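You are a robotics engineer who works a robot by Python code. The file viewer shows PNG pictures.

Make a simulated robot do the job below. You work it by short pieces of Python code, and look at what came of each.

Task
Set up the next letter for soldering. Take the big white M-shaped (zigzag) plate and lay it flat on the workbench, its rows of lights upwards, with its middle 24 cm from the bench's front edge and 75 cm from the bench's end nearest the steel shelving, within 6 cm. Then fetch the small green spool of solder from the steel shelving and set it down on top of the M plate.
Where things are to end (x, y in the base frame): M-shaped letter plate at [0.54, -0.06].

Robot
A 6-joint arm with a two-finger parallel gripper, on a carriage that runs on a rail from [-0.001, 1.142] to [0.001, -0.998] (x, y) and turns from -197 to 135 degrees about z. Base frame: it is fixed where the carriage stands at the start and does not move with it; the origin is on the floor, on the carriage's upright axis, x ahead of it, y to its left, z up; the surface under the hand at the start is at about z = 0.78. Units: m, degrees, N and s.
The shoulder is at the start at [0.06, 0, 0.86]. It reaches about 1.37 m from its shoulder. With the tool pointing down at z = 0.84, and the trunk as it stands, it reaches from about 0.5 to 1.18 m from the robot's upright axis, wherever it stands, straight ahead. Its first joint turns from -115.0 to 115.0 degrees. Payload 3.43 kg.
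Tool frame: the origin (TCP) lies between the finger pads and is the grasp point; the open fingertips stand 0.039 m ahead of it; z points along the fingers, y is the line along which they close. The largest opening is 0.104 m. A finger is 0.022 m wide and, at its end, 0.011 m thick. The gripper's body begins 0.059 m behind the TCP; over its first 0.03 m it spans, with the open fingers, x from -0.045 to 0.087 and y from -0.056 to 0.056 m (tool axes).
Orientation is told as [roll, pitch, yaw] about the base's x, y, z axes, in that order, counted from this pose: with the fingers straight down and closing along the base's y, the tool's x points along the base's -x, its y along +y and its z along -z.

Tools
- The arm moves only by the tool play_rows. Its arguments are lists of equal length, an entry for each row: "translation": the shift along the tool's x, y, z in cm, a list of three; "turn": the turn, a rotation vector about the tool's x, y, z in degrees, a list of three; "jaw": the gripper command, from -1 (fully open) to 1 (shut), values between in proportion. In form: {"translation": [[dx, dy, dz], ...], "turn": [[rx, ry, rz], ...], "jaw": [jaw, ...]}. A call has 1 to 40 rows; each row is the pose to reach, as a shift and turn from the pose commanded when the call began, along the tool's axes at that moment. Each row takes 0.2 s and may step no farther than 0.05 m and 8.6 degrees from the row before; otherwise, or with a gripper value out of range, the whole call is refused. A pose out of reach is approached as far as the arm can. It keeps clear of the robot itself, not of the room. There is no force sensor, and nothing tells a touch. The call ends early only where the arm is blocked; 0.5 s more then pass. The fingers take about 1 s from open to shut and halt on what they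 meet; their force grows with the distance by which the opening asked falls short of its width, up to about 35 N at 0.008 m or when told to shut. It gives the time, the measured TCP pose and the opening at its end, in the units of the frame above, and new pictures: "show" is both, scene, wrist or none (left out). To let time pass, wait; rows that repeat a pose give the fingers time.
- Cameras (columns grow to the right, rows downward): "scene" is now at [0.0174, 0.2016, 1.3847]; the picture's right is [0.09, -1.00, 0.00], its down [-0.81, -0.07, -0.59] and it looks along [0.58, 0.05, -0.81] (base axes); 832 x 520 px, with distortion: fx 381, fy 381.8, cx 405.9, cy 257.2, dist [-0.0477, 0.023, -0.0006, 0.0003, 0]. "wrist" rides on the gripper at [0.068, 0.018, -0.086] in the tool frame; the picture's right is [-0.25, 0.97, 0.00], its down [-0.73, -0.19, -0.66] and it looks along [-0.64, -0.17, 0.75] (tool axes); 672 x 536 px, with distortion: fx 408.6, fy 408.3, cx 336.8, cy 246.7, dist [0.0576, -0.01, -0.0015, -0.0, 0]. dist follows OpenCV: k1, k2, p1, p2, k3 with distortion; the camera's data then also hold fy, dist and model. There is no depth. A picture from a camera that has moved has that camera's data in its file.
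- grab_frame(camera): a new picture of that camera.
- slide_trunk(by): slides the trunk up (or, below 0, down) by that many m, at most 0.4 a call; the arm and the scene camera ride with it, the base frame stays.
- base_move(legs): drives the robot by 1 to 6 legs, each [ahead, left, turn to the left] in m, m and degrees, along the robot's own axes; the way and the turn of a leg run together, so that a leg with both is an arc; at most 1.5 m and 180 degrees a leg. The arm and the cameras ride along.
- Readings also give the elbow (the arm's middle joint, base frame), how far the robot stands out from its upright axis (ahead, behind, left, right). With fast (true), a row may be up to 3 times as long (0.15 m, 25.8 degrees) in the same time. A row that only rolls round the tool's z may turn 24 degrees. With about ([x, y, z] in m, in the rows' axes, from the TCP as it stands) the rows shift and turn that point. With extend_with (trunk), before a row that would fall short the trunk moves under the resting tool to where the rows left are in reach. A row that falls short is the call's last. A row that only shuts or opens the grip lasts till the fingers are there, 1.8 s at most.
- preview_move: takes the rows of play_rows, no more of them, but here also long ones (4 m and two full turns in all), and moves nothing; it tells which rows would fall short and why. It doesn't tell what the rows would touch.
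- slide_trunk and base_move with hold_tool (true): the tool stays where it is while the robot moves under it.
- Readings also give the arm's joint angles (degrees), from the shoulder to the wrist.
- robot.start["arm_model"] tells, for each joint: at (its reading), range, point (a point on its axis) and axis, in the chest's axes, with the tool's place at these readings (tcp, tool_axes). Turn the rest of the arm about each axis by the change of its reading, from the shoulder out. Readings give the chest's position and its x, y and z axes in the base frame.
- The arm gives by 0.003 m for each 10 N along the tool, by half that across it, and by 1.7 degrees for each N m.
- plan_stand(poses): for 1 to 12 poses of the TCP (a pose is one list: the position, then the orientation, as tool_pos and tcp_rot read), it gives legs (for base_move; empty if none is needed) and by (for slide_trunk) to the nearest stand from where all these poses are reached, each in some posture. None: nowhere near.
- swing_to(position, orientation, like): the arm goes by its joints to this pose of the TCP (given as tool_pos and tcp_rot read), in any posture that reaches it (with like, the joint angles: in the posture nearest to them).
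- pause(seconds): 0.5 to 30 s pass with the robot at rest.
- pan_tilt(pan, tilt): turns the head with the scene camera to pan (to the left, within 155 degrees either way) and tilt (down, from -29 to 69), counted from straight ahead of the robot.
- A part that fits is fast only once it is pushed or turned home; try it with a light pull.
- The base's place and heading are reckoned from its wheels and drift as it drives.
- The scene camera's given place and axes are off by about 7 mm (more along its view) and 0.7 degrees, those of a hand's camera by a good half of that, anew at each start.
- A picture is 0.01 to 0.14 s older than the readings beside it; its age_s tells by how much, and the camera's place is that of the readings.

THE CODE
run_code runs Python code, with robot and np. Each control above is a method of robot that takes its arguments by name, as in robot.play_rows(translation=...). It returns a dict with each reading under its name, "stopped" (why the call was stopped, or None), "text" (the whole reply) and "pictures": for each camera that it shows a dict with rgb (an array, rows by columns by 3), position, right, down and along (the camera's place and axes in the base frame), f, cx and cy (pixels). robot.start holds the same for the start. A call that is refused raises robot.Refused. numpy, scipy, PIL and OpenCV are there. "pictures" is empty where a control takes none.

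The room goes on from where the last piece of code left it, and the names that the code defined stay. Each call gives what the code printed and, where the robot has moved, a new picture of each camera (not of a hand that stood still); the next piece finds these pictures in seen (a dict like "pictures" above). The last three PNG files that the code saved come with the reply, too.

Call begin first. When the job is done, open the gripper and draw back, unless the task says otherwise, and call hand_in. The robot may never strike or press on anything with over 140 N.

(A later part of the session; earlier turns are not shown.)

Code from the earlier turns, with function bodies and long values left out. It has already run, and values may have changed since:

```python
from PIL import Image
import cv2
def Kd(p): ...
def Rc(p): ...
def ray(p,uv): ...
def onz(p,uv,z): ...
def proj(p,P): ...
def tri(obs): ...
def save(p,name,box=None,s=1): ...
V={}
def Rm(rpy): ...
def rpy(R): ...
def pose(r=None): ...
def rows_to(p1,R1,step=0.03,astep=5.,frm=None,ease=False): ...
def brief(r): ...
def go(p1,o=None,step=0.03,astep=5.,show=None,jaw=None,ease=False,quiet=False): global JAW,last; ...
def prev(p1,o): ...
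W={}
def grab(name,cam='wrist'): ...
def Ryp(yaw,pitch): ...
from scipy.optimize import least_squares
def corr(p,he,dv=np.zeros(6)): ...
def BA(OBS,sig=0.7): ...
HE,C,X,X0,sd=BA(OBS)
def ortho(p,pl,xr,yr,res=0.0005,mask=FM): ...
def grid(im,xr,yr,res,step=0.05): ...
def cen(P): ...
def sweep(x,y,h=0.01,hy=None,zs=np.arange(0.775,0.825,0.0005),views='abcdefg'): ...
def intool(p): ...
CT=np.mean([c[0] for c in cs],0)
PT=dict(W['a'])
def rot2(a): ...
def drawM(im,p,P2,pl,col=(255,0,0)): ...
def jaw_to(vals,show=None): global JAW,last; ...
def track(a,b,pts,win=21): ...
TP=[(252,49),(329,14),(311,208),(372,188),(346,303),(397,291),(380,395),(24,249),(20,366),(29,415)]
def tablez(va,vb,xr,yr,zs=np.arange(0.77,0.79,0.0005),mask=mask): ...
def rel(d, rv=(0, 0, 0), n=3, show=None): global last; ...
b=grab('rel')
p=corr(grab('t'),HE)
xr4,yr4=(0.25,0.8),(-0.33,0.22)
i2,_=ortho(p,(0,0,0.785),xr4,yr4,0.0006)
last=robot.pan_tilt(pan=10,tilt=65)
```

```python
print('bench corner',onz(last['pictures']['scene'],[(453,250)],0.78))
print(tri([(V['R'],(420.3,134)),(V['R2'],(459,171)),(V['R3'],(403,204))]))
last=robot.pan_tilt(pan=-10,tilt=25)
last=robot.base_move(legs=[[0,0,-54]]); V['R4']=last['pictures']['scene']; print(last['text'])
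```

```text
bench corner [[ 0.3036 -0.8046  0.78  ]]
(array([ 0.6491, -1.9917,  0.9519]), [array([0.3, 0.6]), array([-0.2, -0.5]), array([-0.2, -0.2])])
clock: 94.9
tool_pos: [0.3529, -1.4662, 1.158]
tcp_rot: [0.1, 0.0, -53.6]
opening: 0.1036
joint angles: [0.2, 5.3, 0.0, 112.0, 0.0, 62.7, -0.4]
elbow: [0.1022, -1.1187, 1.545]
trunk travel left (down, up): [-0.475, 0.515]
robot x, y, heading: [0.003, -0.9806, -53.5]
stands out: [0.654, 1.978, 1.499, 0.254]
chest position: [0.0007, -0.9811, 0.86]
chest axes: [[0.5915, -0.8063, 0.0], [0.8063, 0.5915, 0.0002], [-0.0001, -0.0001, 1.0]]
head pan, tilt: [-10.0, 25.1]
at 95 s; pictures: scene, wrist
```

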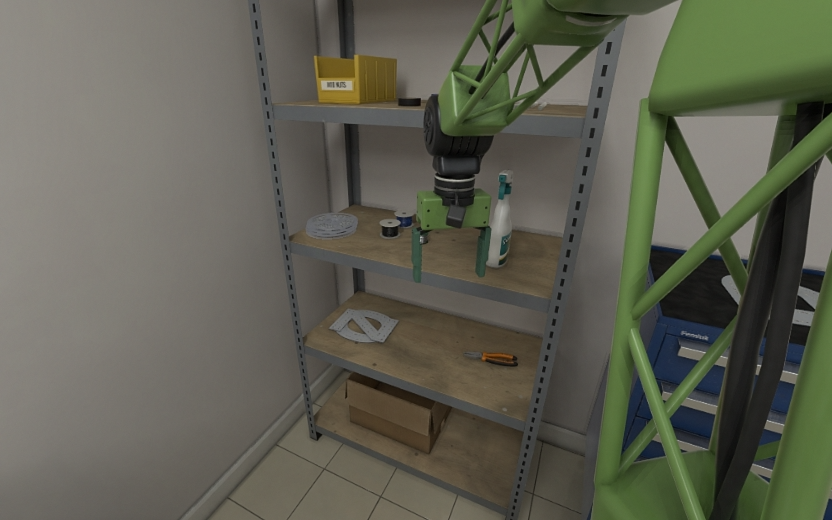

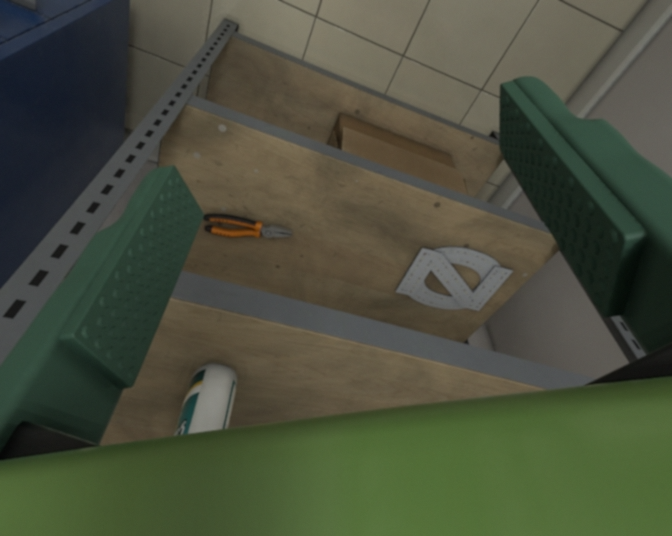

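```python
print('upper bottom R',tri([(V['R'],(503,66)),(V['R2'],(568,92)),(V['R3'],(529,107)),(V['R4'],(583,138))]))
print('upper top R',tri([(V['R'],(503.5,57)),(V['R2'],(569,80)),(V['R3'],(531,88)),(V['R4'],(586,118))]))
print('mid top R',tri([(V['R'],(494,153)),(V['R2'],(545,204)),(V['R3'],(507,260)),(V['R4'],(549,298))]))
print('upper bottom L',tri([(V['R'],(337,61.5)),(V['R4'],(275,119))]))
print('mid top L',tri([(V['R'],(342,139)),(V['R4'],(291,241))]))
print('bottle',tri([(V['R'],(465,142)),(V['R2'],(512,185)),(V['R3'],(468,229)),(V['R4'],(496,265))]))
print('black',tri([(V['R'],(400.7,127.5)),(V['R2'],(436,160.5)),(V['R4'],(390,222))]))
print('blue',tri([(V['R2'],(446,158)),(V['R3'],(393,183)),(V['R4'],(404,213))]))
prev([0.45,-1.68,1.06],Ryp(-57,-30))
```

```text
upper bottom R (array([ 0.1982, -1.7662,  1.326 ]), [array([ 1.7, -0.5]), array([-0.4, -0.3]), array([-0.9,  1.1]), array([-2.2,  0.3])])
upper top R (array([ 0.2   , -1.7655,  1.3627]), [array([ 1.8, -0.9]), array([ 0.1, -0.7]), array([-1.4,  1.9]), array([-2.7,  1. ])])
mid top R (array([ 0.2074, -1.7956,  0.9345]), [array([-0.2,  0.4]), array([ 1.5, -0.7]), array([-0.6, -0.2]), array([-1.2,  0.6])])
upper bottom L (array([ 1.0425, -1.8035,  1.3265]), [array([-0., -0.]), array([0., 0.])])
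mid top L (array([ 1.0479, -1.806 ,  0.9342]), [array([0.3, 0.4]), array([-0.5, -0.7])])
bottle (array([ 0.37  , -1.9035,  0.9494]), [array([1. , 0.6]), array([0.7, 0.3]), array([-2. , -0.3]), array([-0.7, -1.3])])
black (array([ 0.7776, -2.0163,  0.9765]), [array([0.1, 0.2]), array([0.3, 0.1]), array([-0.7, -0.4])])
blue (array([ 0.7943, -2.1633,  0.9599]), [array([-0.2, -0.6]), array([0.5, 0.4]), array([-0.2,  0.4])])
every row is in reach
at 95 s; pictures: scene, wrist
```

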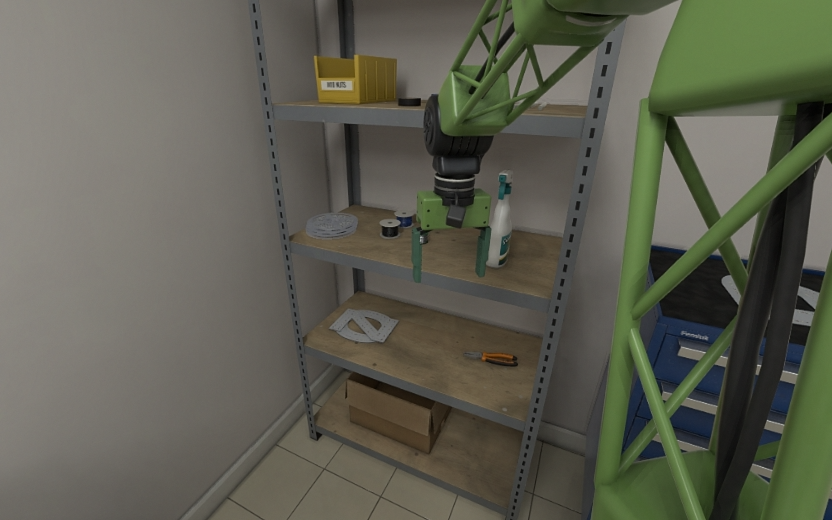

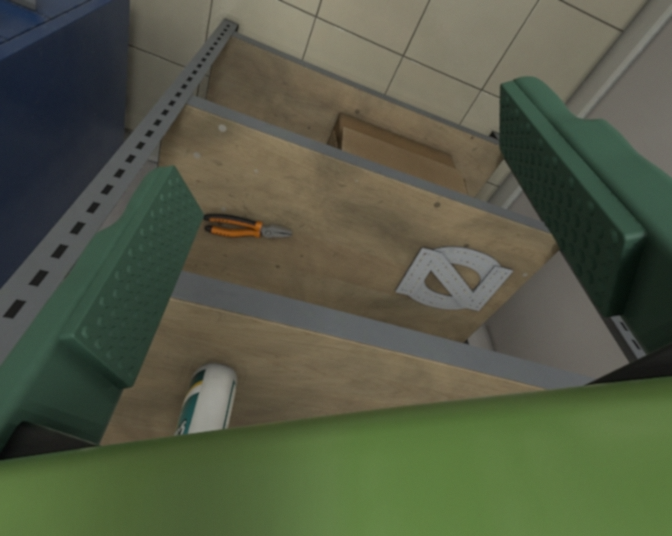

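```python
last=robot.slide_trunk(by=-0.08); brief(last)
go([0.47,-1.70,1.06],Ryp(-57,-30))
p=corr(grab('u'),HE); save(p,'a.png',s=1.5); print(proj(p,[[0.649,-1.99,0.952]]))
```

```text
t 96.4 pos [0.3541, -1.4662, 1.0786] rot [0.0, -0.1, -53.6] open 0.1036 q [0.2, 5.3, 0.0, 111.9, -0.2, 62.8, -0.3] elb [0.1019, -1.1183, 1.4629] stop None
t 98.9 pos [0.4689, -1.7015, 1.0623] rot [-0.2, -30.0, -56.9] open 0.1036 q [3.4, 18.5, 0.0, 99.1, -0.2, 32.4, -0.1] elb [0.1741, -1.249, 1.4194] stop None
[[384.1757 242.6179]]
at 99 s; pictures: scene, wrist, a.png
```

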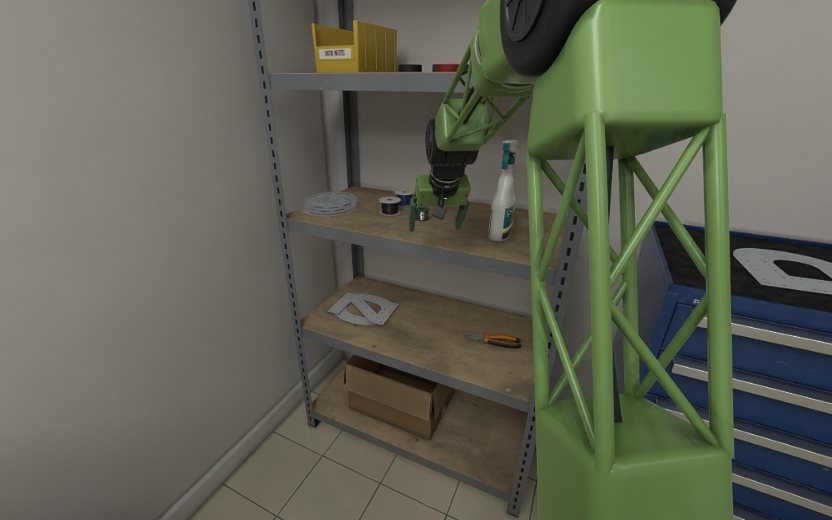

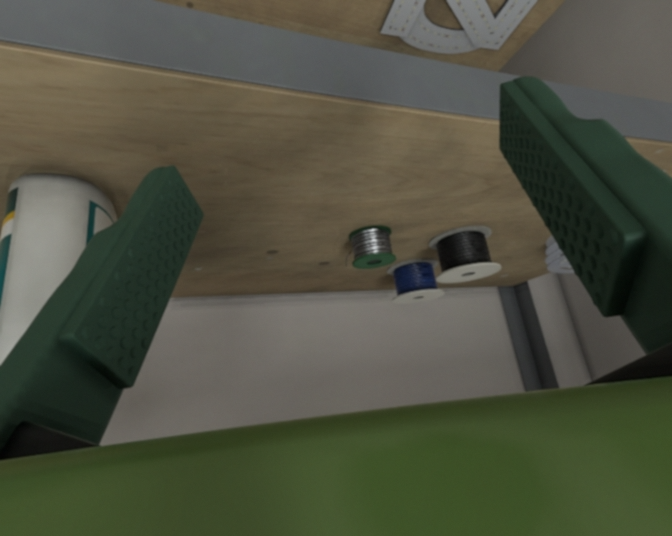

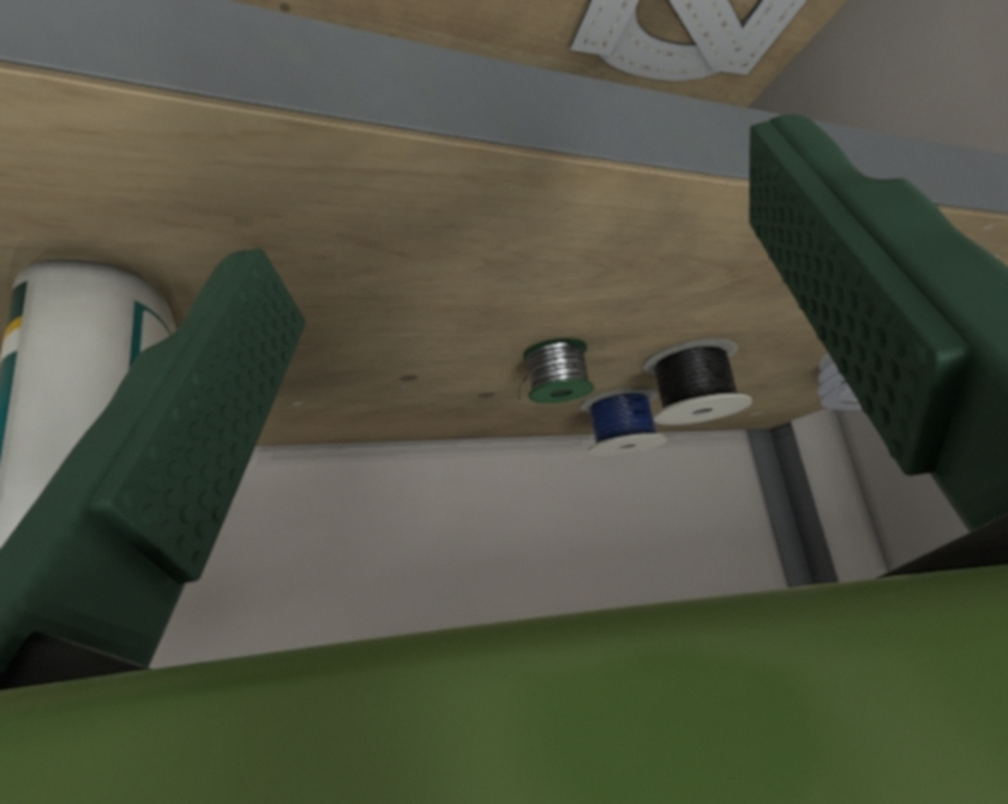

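```python
p=corr(W['u'],HE)
print(tri([(p,(373.3,262)),(V['R'],(420.7,131.3)),(V['R2'],(459,168)),(V['R3'],(403,200))]))
last=robot.slide_trunk(by=-0.1,hold_tool=True); brief(last)
go([0.52,-1.74,1.03],Ryp(-57,-40),step=0.02)
grab('v')
go([0.555,-1.84,1.02],Ryp(-57,-40),step=0.02)
p=corr(grab('w'),HE); save(p,'b.png',s=1.5); save(W['v'],'a.png',s=1.5)
```

```text
(array([ 0.6539, -2.0119,  0.9623]), [array([ 7.7, -4.4]), array([0.3, 0.6]), array([ 0.6, -0.8]), array([ 1.5, -0.8])])
t 101.0 pos [0.4692, -1.7001, 1.0614] rot [-0.2, -30.0, -56.9] open 0.1036 q [3.3, 16.1, 0.0, 89.9, -0.2, 44.0, -0.1] elb [0.1645, -1.2282, 1.3293] stop None
t 102.4 pos [0.52, -1.7398, 1.0295] rot [0.0, -39.9, -57.1] open 0.1036 q [1.7, 19.7, 0.0, 91.2, -2.0, 29.4, 3.0] elb [0.1953, -1.2594, 1.3131] stop None
t 104.0 pos [0.5559, -1.8394, 1.0206] rot [0.0, -39.9, -57.1] open 0.1036 q [3.6, 28.5, 0.0, 77.1, 0.5, 34.6, -0.7] elb [0.2355, -1.3411, 1.2663] stop None
at 104 s; pictures: scene, wrist, b.png, a.png
```

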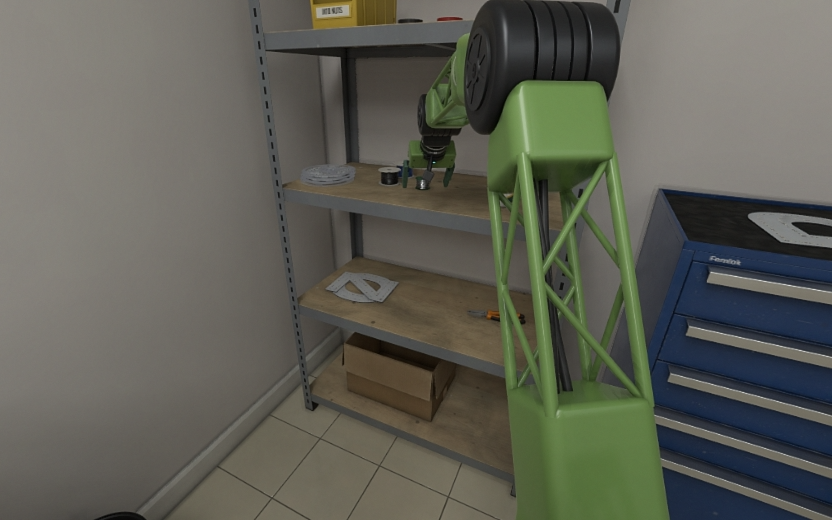

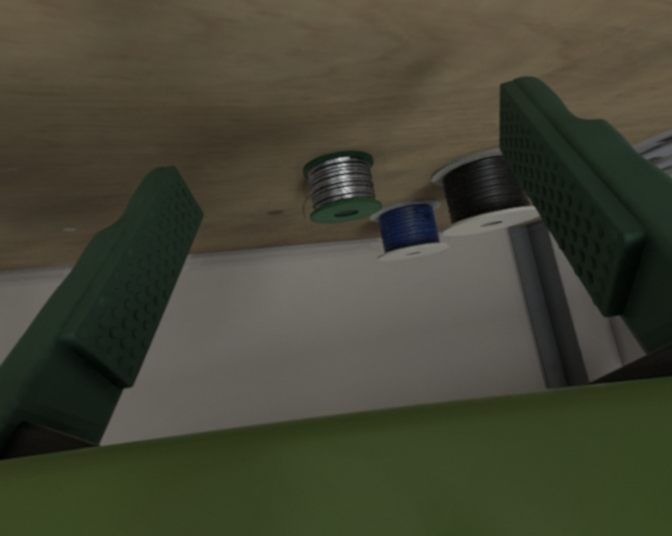

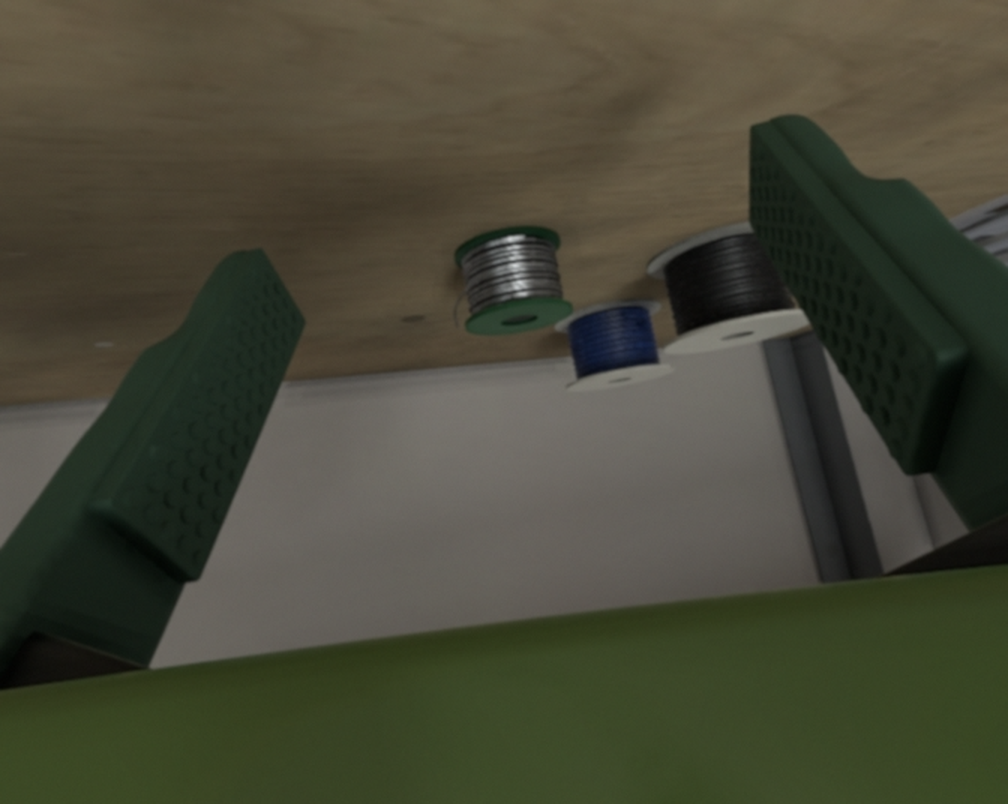

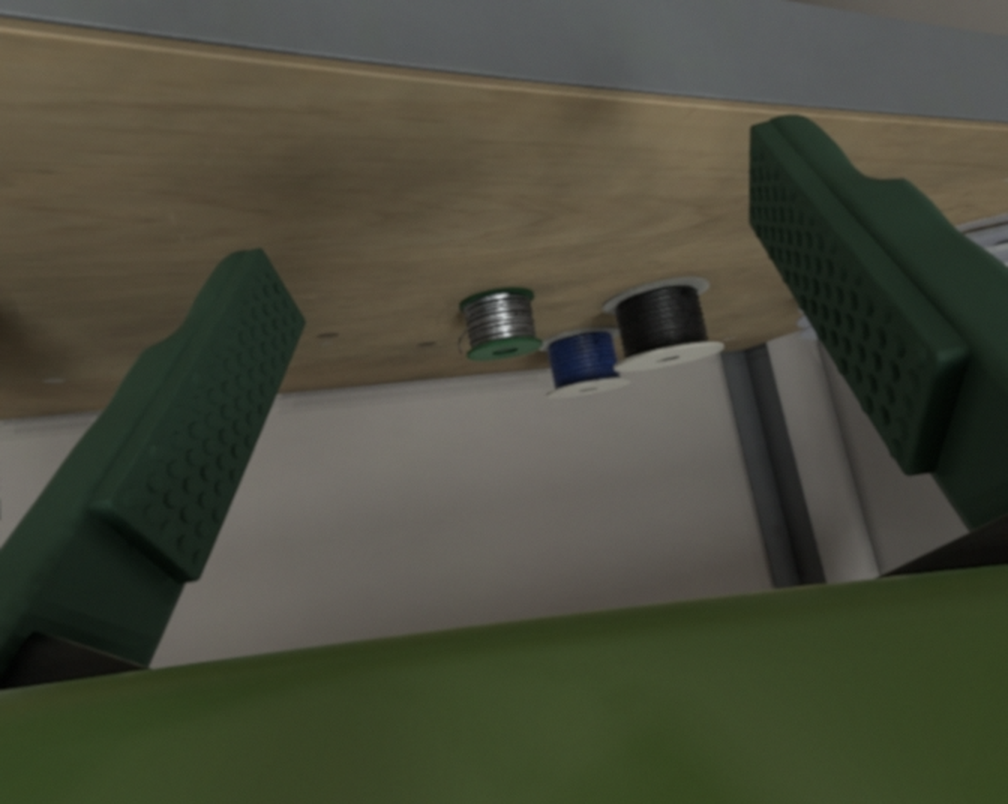

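```python
s15=lambda u,v:((u+.5)/1.5-.5,(v+.5)/1.5-.5)
cw=lambda n:corr(W[n],HE)
ob=[(cw('u'),s15(560,393)),(cw('v'),s15(505,351.5)),(cw('w'),s15(519,319.5))]
SP,e=tri(ob); print(SP,e)
print('black',tri([(cw('u'),s15(704,410)),(cw('v'),s15(670,357)),(cw('w'),s15(738,335))]))
print('knot',tri([(cw('u'),s15(486,395)),(cw('v'),s15(427,344)),(cw('w'),s15(413,318))]))
hd=np.array([np.cos(np.radians(-57)),np.sin(np.radians(-57)),0])
prev(SP-0.05*hd+[0,0,0.06],Ryp(-57,-40))
go(SP-0.07*hd+[0,0,0.06],Ryp(-57,-35),step=0.015)
p=corr(grab('x'),HE); save(p,'a.png',s=1.5)
save(grab('s2','scene'),'b.png',(330,0,560,230),4)
```

```text
[ 0.6246 -1.9782  0.9788] [array([-0.4,  0. ]), array([0.7, 0.6]), array([-0.5, -0.9])]
black (array([ 0.7518, -1.987 ,  0.9908]), [array([-0.8,  0.1]), array([1.1, 1.2]), array([-0.2, -1.8])])
knot (array([ 0.6047, -2.0742,  0.9475]), [array([-0.6, -0.3]), array([0.6, 0.7]), array([ 0.1, -0.7])])
every row is in reach
t 105.7 pos [0.5867, -1.9193, 1.0391] rot [0.3, -35.2, -57.4] open 0.1036 q [4.7, 37.8, 0.0, 55.7, 1.3, 51.2, -1.9] elb [0.2769, -1.4215, 1.1984] stop None
at 106 s; pictures: scene, wrist, a.png, b.png
```

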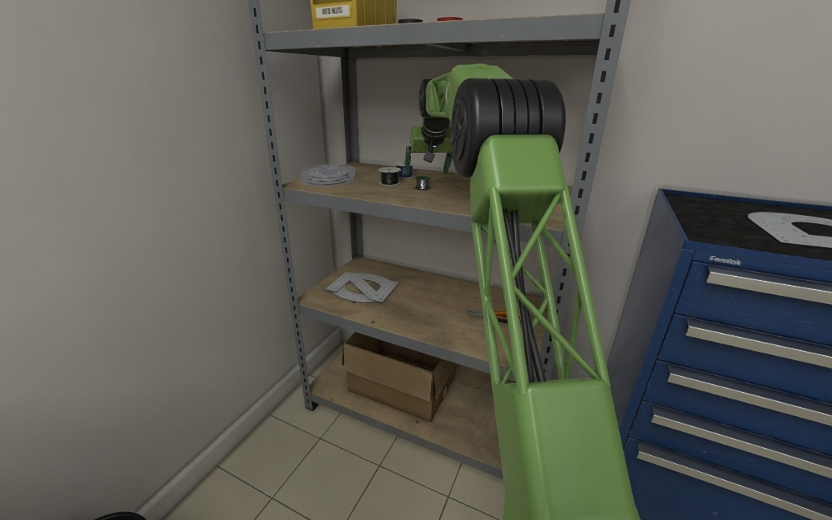

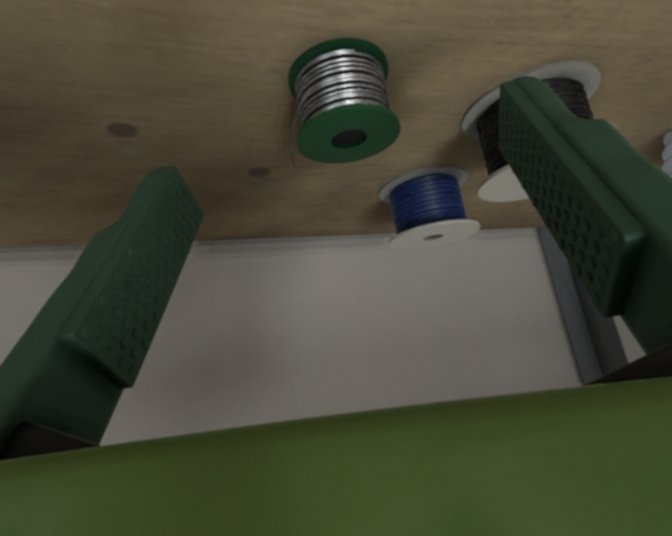

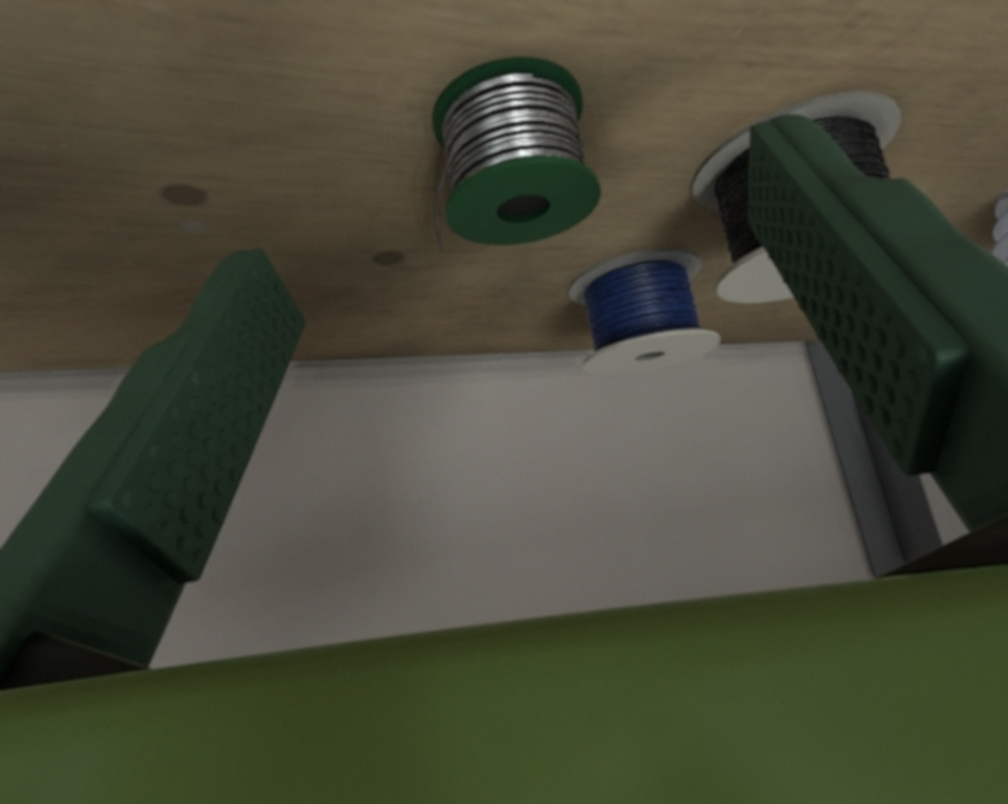

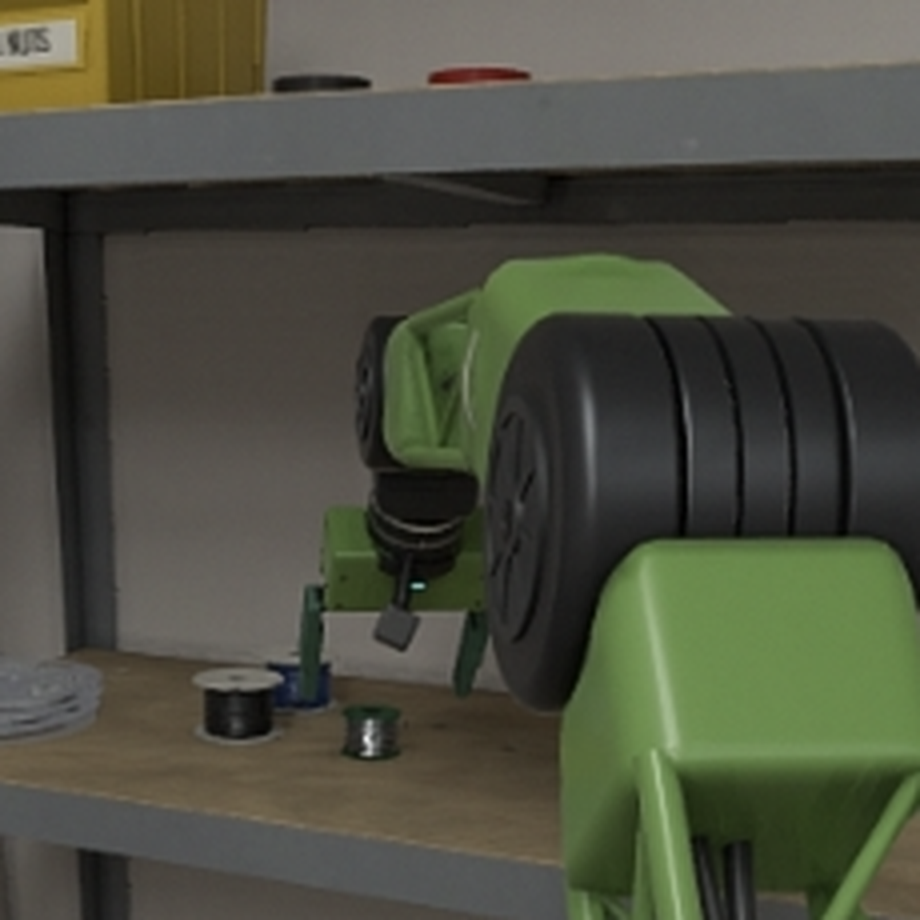

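```python
ob.append((cw('x'),s15(523.5,208)))
SP,e=tri(ob); print(SP,e); print(tri(ob[2:]))
print('knot',tri([(cw('u'),s15(486,395)),(cw('v'),s15(427,344)),(cw('w'),s15(413,318)),(cw('x'),s15(388,258))]))
print('knot2',tri([(cw('u'),s15(408,378)),(cw('v'),s15(327,336)),(cw('x'),s15(184,195))]))
p=cw('x')
top=onz(p,[s15(*q) for q in [(446,214),(470,240),(510,244),(560,233),(600,192),(585,165),(545,155),(480,170)]],SP[2])
print(np.linalg.norm(top[:,:2]-SP[:2],axis=1))
for z in (0.94,0.944,0.948):
    bot=onz(p,[s15(*q) for q in [(433,120),(450,85),(490,62),(525,57),(560,66),(583,100)]],z); print(z,np.linalg.norm(bot[:,:2]-SP[:2],axis=1))
```

```text
[ 0.6228 -1.9746  0.9798] [array([-0.4, -0.2]), array([0.5, 0.8]), array([-0.7, -1. ]), array([0.9, 0.2])]
(array([ 0.6216, -1.9723,  0.981 ]), [array([-0.7, -0. ]), array([ 0.9, -0.1])])
knot (array([ 0.604, -2.073,  0.948]), [array([-0.8, -0.2]), array([0.3, 0.9]), array([-0.4, -0.5]), array([ 1.5, -0.7])])
knot2 (array([ 0.5283, -2.0305,  0.9486]), [array([-0.9, -0.1]), array([0.7, 0.7]), array([ 0.9, -1.3])])
[0.0238 0.0235 0.0229 0.0231 0.0227 0.0246 0.0263 0.0264]
0.94 [0.025  0.0183 0.0149 0.0155 0.0189 0.0269]
0.944 [0.0238 0.0207 0.0195 0.0197 0.0207 0.0245]
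0.948 [0.0237 0.0239 0.0241 0.0241 0.0235 0.0232]
at 106 s; pictures: none, as the robot has not moved
```

```python
SP=np.array([0.622,-1.973,0.9805])
Rs=Ryp(-57,-30); Gs=np.r_[(SP-0.012*hd)[:2],0.989]
prev(Gs,Rs)
go(Gs-0.015*hd+[0,0,0.026],Rs,jaw=-0.55,step=0.012)
p=corr(grab('y'),HE); im=p['rgb'].copy()
th=np.linspace(0,2*np.pi,50)
def circ(im,p,c,r):
    for u,v in proj(p,np.c_[c[0]+r*np.cos(th),c[1]+r*np.sin(th),c[2]+0*th]): cv2.circle(im,(int(round(u)),int(round(v))),1,(255,0,0),-1)
circ(im,p,SP,0.0235); circ(im,p,[*SP[:2],0.948],0.0235)
Image.fromarray(im).resize((1008,804),Image.LANCZOS).save('a.png')
```

```text
every row is in reach
t 107.0 pos [0.6067, -1.9497, 1.0145] rot [0.1, -29.9, -56.6] open 0.0804 q [4.6, 44.6, 0.0, 43.5, 1.2, 62.0, -2.1] elb [0.3087, -1.4673, 1.1347] stop None
at 107 s; pictures: scene, wrist, a.png
```

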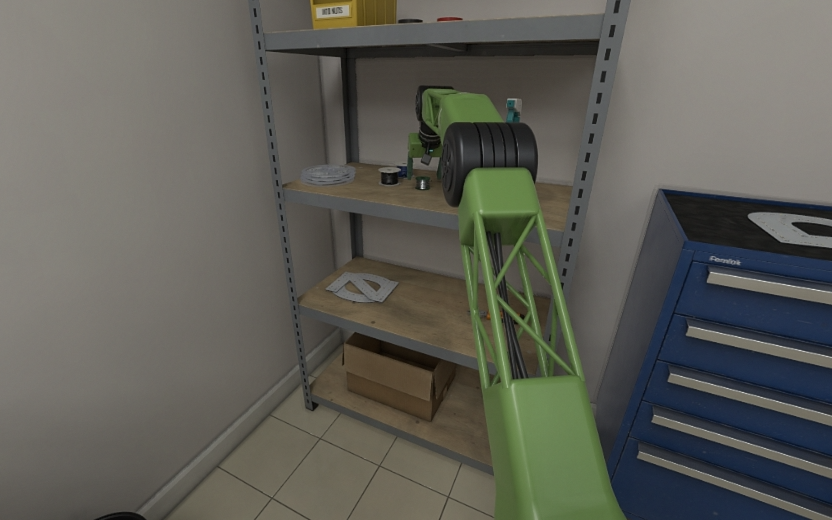

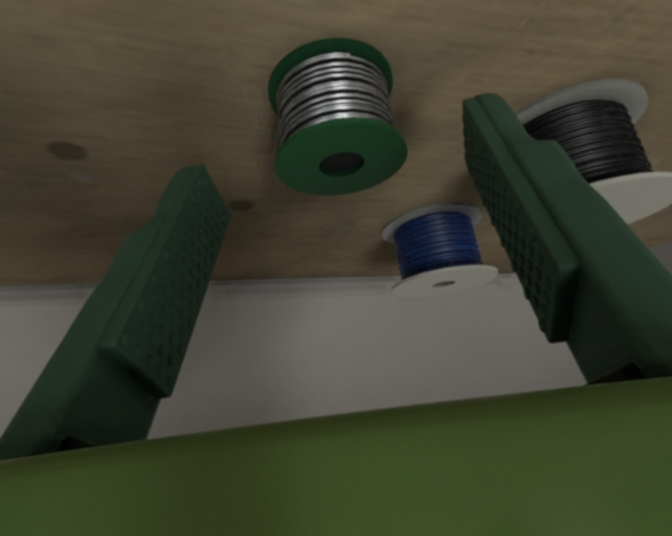

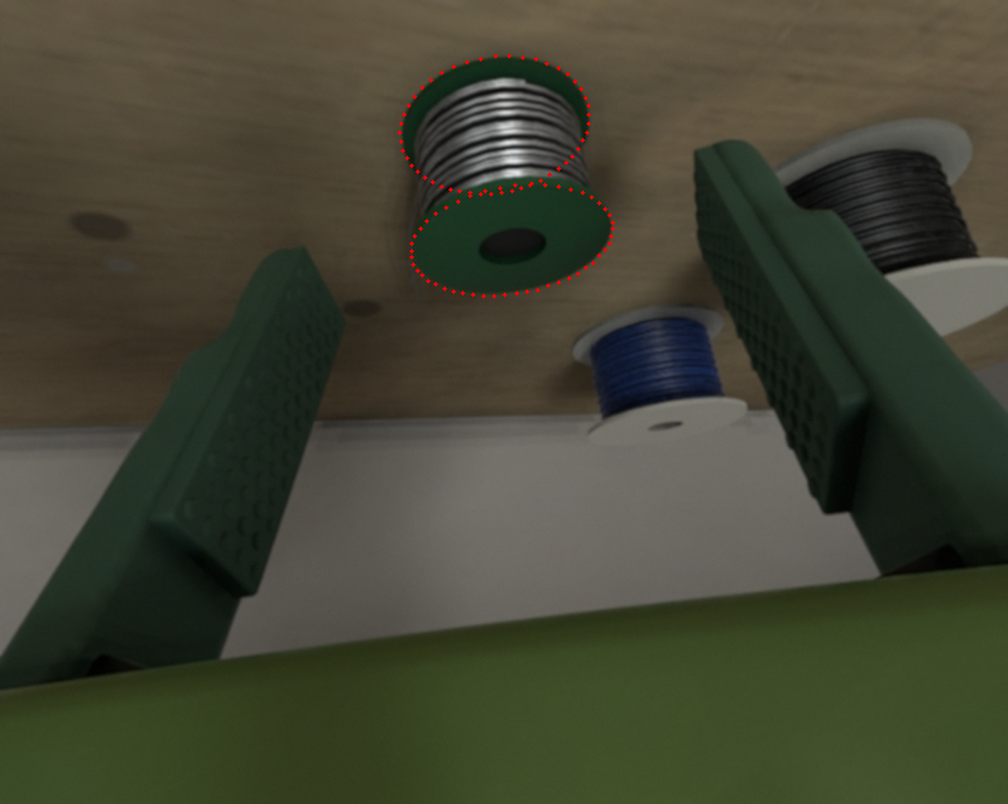

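```python
go(Gs+[0,0,0.001],Rs,step=0.006)
p=corr(grab('z'),HE); im=p['rgb'].copy(); circ(im,p,SP,0.0235); circ(im,p,[*SP[:2],0.948],0.0235); Image.fromarray(im).save('a.png')
jaw_to([-0.4,-0.25,-0.1,0.0,0.1,0.2,0.35,0.6,1,1])
grab('z2');
```

```text
t 108.4 pos [0.6156, -1.9644, 0.99] rot [-0.4, -29.8, -56.8] open 0.0804 q [4.5, 46.8, 0.0, 41.8, 0.3, 61.6, -1.4] elb [0.3181, -1.4842, 1.1181] stop None
t 111.3 pos [0.6163, -1.9638, 0.9907] rot [-0.7, -30.2, -56.6] open 0.0448 q [4.4, 46.6, 0.0, 42.3, 0.0, 61.0, -1.3] elb [0.3166, -1.4814, 1.1206] stop None
at 111 s; pictures: scene, wrist, a.png
```

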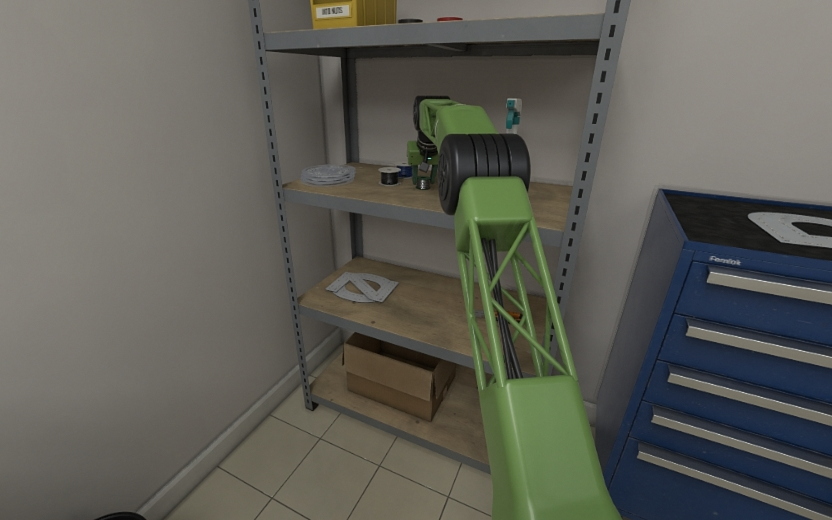

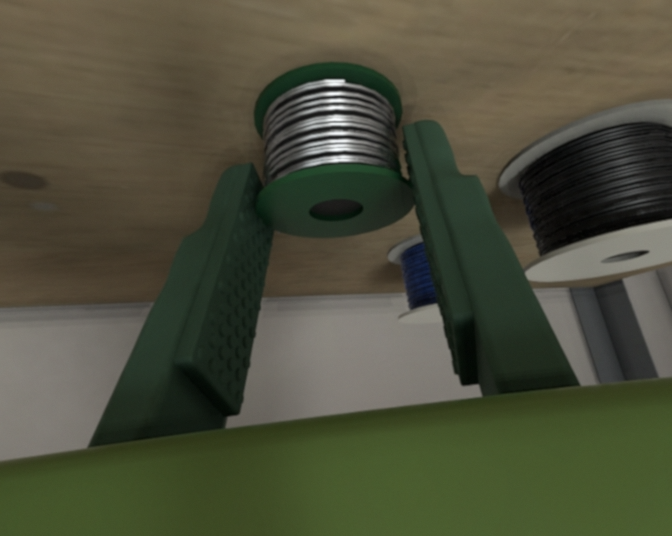

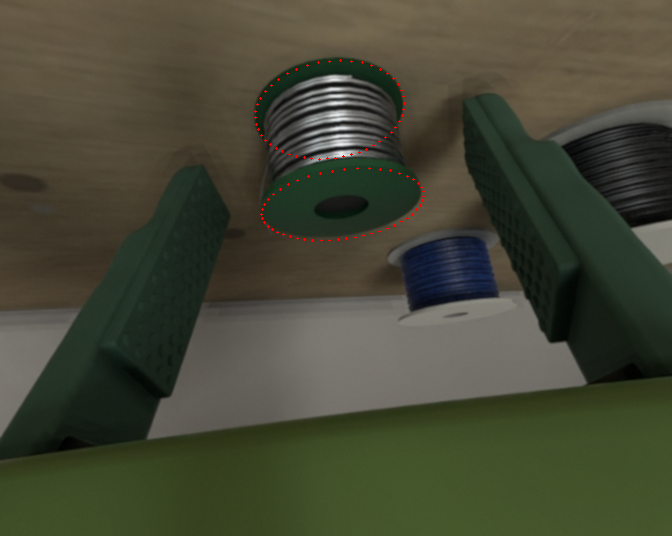

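```python
rel([0,0,0.025],n=6)
p=corr(grab('z3'),HE)
SPT=[(335,209),(330,130),(340,82),(290,110),(380,100)]
print(track(W['z2'],W['z3'],SPT,21).astype(float).round(1).tolist())
save(p,'a.png',(220,30,460,270),4)
```

```text
t 112.9 pos [0.6161, -1.9637, 1.0151] rot [-0.5, -30.1, -56.9] open 0.0448 q [4.4, 47.3, 0.0, 37.7, 0.2, 65.1, -1.2] elb [0.3207, -1.4854, 1.1133] stop None
[[-0.0, -0.0], [-0.0, 0.0], [0.1, -0.0], [-0.1, 0.0], [0.4, 0.2]]
at 113 s; pictures: scene, wrist, a.png
```

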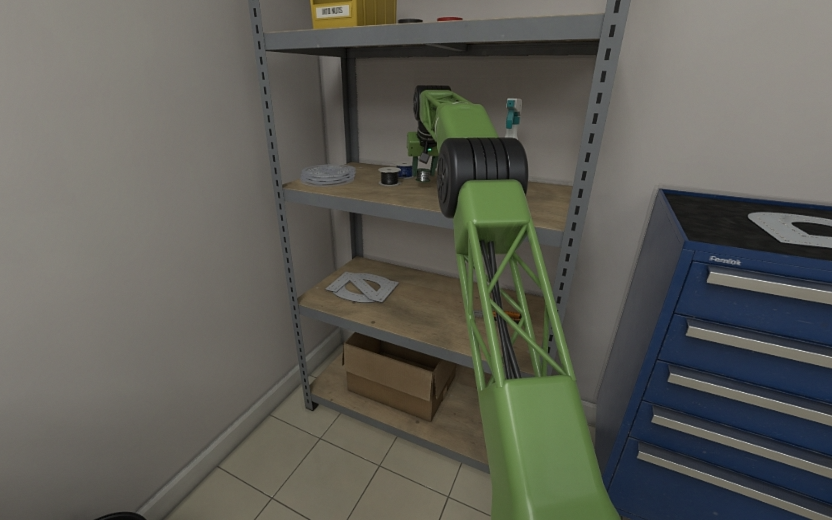

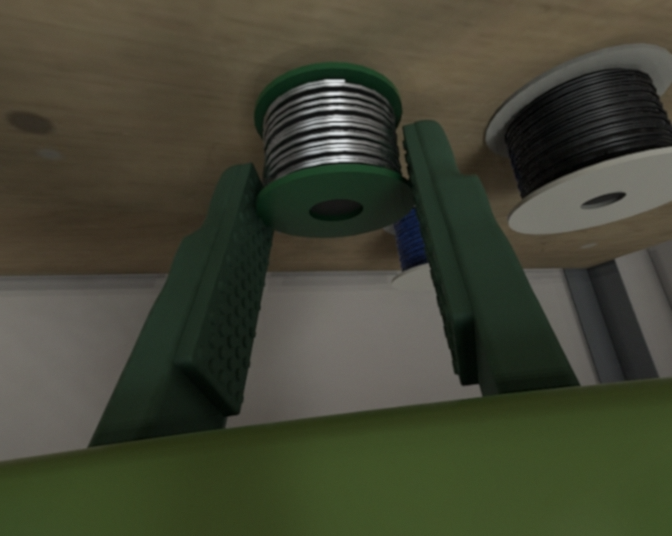

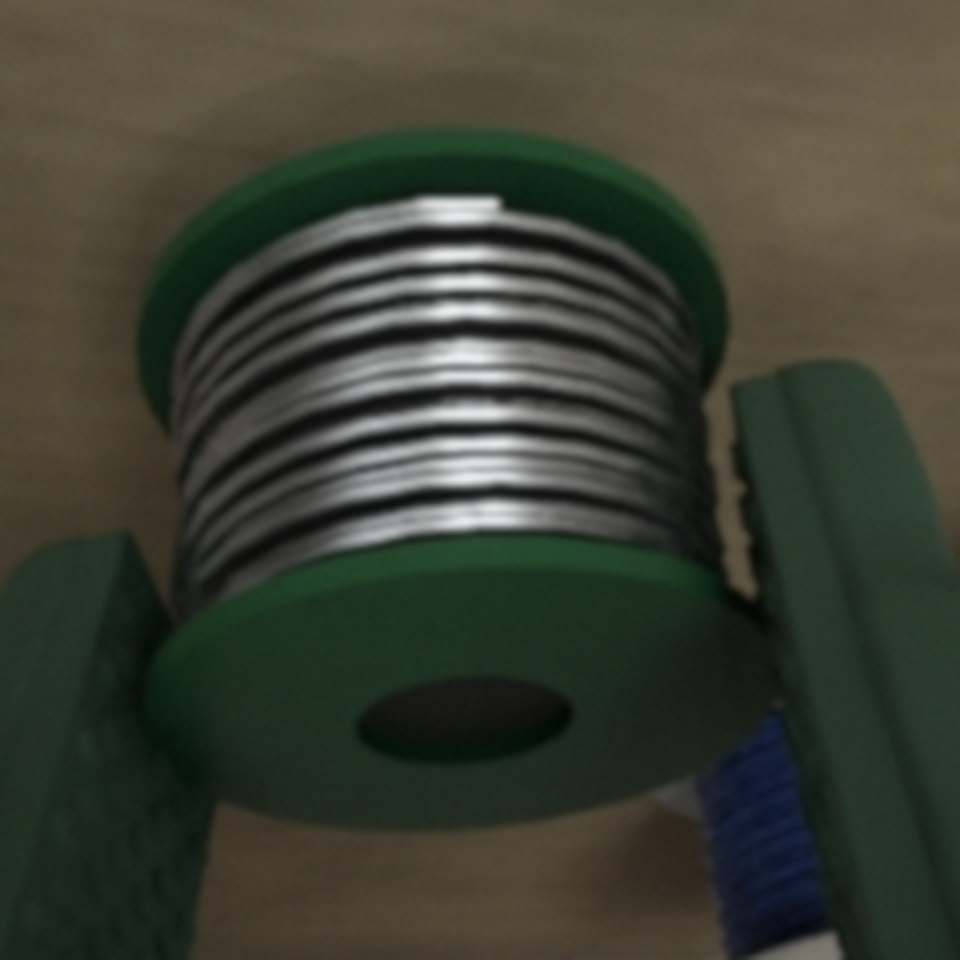

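```python
go([0.54,-1.84,1.012],Ryp(-57,-32),step=0.02,ease=True)
go([0.44,-1.64,1.012],Ryp(-57,-32),step=0.025,ease=True)
grab('z4'); print(track(W['z2'],W['z4'],SPT,21).astype(float).round(1).tolist())
```

```text
t 115.6 pos [0.5398, -1.8403, 1.0114] rot [0.5, -31.9, -57.2] open 0.0448 q [4.8, 29.8, 0.0, 73.7, 1.8, 44.7, -2.5] elb [0.2359, -1.3559, 1.2561] stop None
t 118.9 pos [0.4394, -1.6401, 1.0124] rot [0.0, -31.7, -56.7] open 0.0448 q [2.8, 11.4, 0.0, 103.6, -0.3, 33.2, 0.5] elb [0.136, -1.1802, 1.348] stop None
[[-0.7, 0.3], [-0.0, 0.0], [-0.1, 0.0], [0.5, -0.2], [0.5, 0.3]]
at 119 s; pictures: scene, wrist
```

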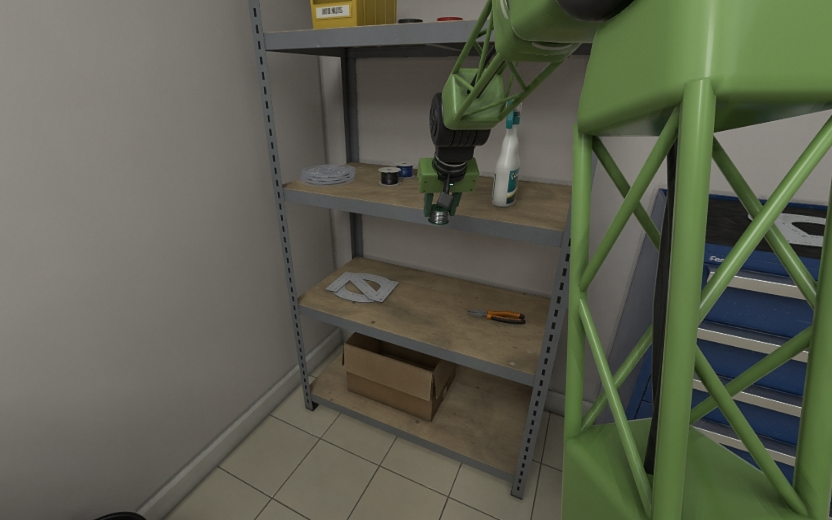

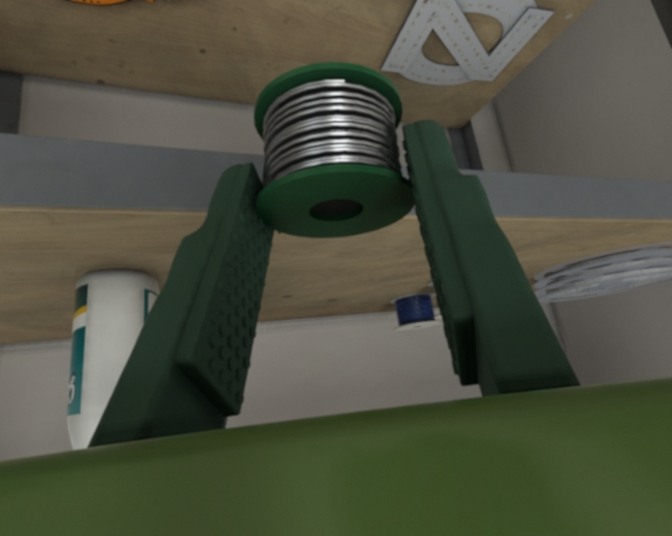

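```python
last=robot.slide_trunk(by=0.12); brief(last)
last=robot.pan_tilt(pan=0,tilt=55)
h=np.degrees(np.arctan2(last['chest axes'][1][0],last['chest axes'][0][0])); print(h,last['chest axes'],last['robot x, y, heading'])
last=robot.base_move(legs=[[0,0,abs(h)]]); print(last['text'])
```

```text
t 120.9 pos [0.4392, -1.6411, 1.1319] rot [0.0, -31.7, -56.7] open 0.0448 q [2.8, 11.5, 0.0, 103.6, -0.4, 33.1, 0.5] elb [0.1344, -1.1839, 1.4638] stop None
53.73630545417754 [[0.5915, -0.8063, -0.0001], [0.8063, 0.5915, 0.0], [0.0, -0.0001, 1.0]] [0.003, -0.9806, -53.5]
clock: 125.1
tool_pos: [0.7913, -1.0213, 1.1324]
tcp_rot: [0.0, -31.8, -3.4]
opening: 0.0448
joint angles: [2.8, 11.5, 0.0, 103.6, -0.3, 33.1, 0.5]
elbow: [0.2438, -0.9929, 1.4698]
trunk travel left (down, up): [-0.415, 0.575]
robot x, y, heading: [-0.0012, -0.981, -0.0]
stands out: [0.817, 0.247, 2.354, 0.247]
chest position: [0.0006, -0.9815, 0.8]
chest axes: [[1.0, -0.0053, -0.0001], [0.0053, 1.0, 0.0], [0.0001, 0.0, 1.0]]
head pan, tilt: [0.0, 55.1]
at 125 s; pictures: scene, wrist
```

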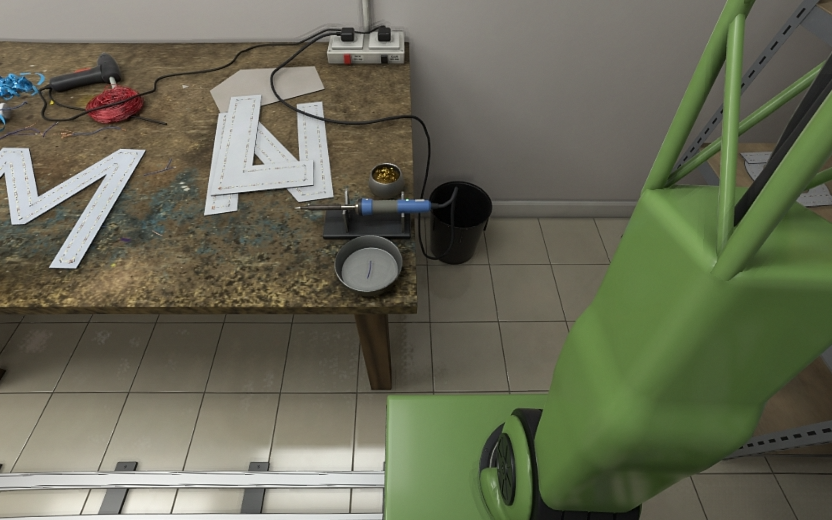

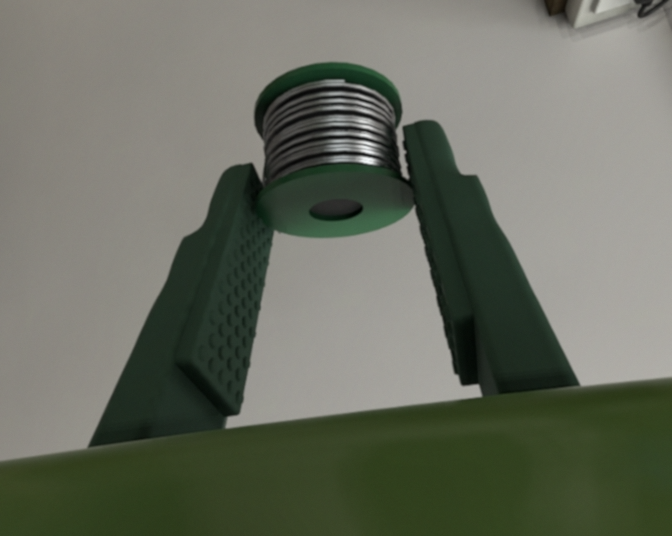

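```python
last=robot.base_move(legs=[[0,0.80,0]]); print(last['text'])
for yaw in (0,60,90,120):
    print(yaw); prev([0.508,-0.07,0.828],Ryp(yaw,-30))
print(robot.plan_stand(poses=[[0.508,-0.07,0.828,0,-30,90],[0.508,-0.07,0.95,0,-30,90]])['text'])
```

```text
clock: 129.7
tool_pos: [0.791, -0.2071, 1.1314]
tcp_rot: [0.0, -31.9, -2.5]
opening: 0.0448
joint angles: [2.8, 11.4, 0.0, 103.6, -0.4, 33.1, 0.5]
elbow: [0.2421, -0.1829, 1.4674]
trunk travel left (down, up): [-0.415, 0.575]
robot x, y, heading: [0.0011, -0.1786, 0.3]
stands out: [0.817, 0.247, 1.551, 1.051]
chest position: [0.0003, -0.1767, 0.7999]
chest axes: [[1.0, 0.0077, -0.0001], [-0.0077, 1.0, 0.0001], [0.0001, -0.0001, 1.0]]
head pan, tilt: [0.0, 55.1]
0
would fall short: row 9, 10 (row 9: the arm would meet the robot's body; short by 0.033 m and 0.0 degrees; the last pose is in reach with the trunk moved by 0.55 m; with extend_with the robot looks for a place from which the rows are in reach)
60
would fall short: row 10 (row 10: joint 3 at its end (1 is at the shoulder); short by 0.034 m and 5.0 degrees; the last pose is in reach with the trunk moved by -0.05 m; with extend_with the robot looks for a place from which the rows are in reach)
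90
every row is in reach
120
every row is in reach
legs: []
by: 0.0
at 130 s; pictures: scene, wrist
```

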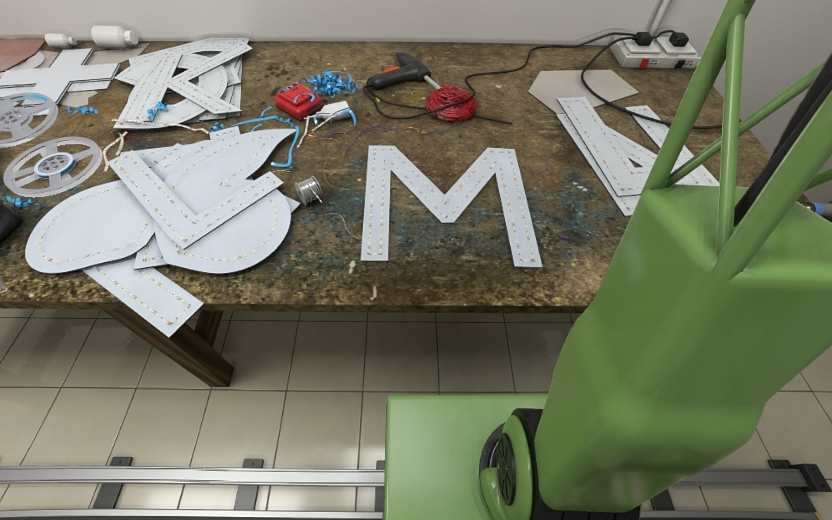

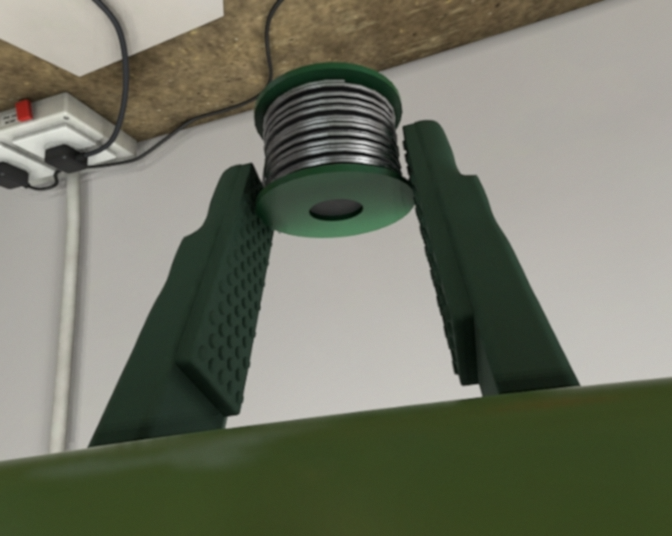

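```python
go([0.62,-0.17,1.02],Ryp(45,-30),step=0.025,ease=True)
go([0.53,-0.15,0.91],Ryp(95,-30),step=0.025,ease=True)
p=corr(grab('A'),HE); save(p,'a.png',s=1.5)
z4=lambda L:(np.array(L,float)+.5)/4-.5+[220,30]
topP=z4([(150,715),(300,598),(465,567),(640,580),(430,830),(300,820),(600,808),(695,778),(215,800)])
botP=z4([(138,340),(200,215),(320,145),(450,128),(600,160),(700,240),(730,315)])
hole=z4([(465,719)])[0]
def fit(x):
    c=x[:3]; n=np.array([x[3],x[4],-1.]); n/=np.linalg.norm(n)
    def rr(uv,c):
        r_=ray(PT,uv); P=CT+r_*(((c-CT)@n)/(r_@n))[:,None]; return np.linalg.norm(P-c,axis=1)
    return np.r_[(rr(topP,c)-0.023)*1000,(rr(botP,c-0.032*n)-0.023)*1000,(proj(PT,c)[0]-hole)*0.3]
s=least_squares(fit,[0,0,0.015,-0.577,0]); print(s.x,s.fun.round(1))
cT=s.x[:3]; nT=np.array([s.x[3],s.x[4],-1.]); nT/=np.linalg.norm(nT)
t,R=pose(); print('axis in base',R@nT,'top centre rel',R@cT)
xr5,yr5=(0.42,0.62),(-0.16,0.04)
i2,_=ortho(p,(0,0,0.7855),xr5,yr5,0.00025,mask=None); Image.fromarray(grid(i2,xr5,yr5,0.00025,0.02)).save('b.png')
```

```text
t 133.0 pos [0.6204, -0.1697, 1.0201] rot [0.0, -29.9, 45.0] open 0.0448 q [8.6, 6.0, 0.0, 126.4, 42.5, 36.3, -85.4] elb [0.1759, -0.192, 1.48] stop None
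t 136.7 pos [0.5309, -0.1493, 0.9104] rot [0.0, -30.2, 95.0] open 0.0448 q [10.0, 13.1, 0.0, 134.8, 40.7, 48.2, -136.4] elb [0.2604, -0.2098, 1.4608] stop None
[-0.003  -0.0013  0.0127 -0.5847 -0.0679] [-0.4 -0.1  0.2 -0.1 -0.3 -0.3 -0.1  0.7  0.5  0.1 -0.   0.5  0.2 -0.3 -0.7  0.1 -0.1  0.3]
axis in base [0.0581 0.0071 0.9983] top centre rel [ 0.0005  0.0091 -0.0095]
at 137 s; pictures: scene, wrist, a.png, b.png
```

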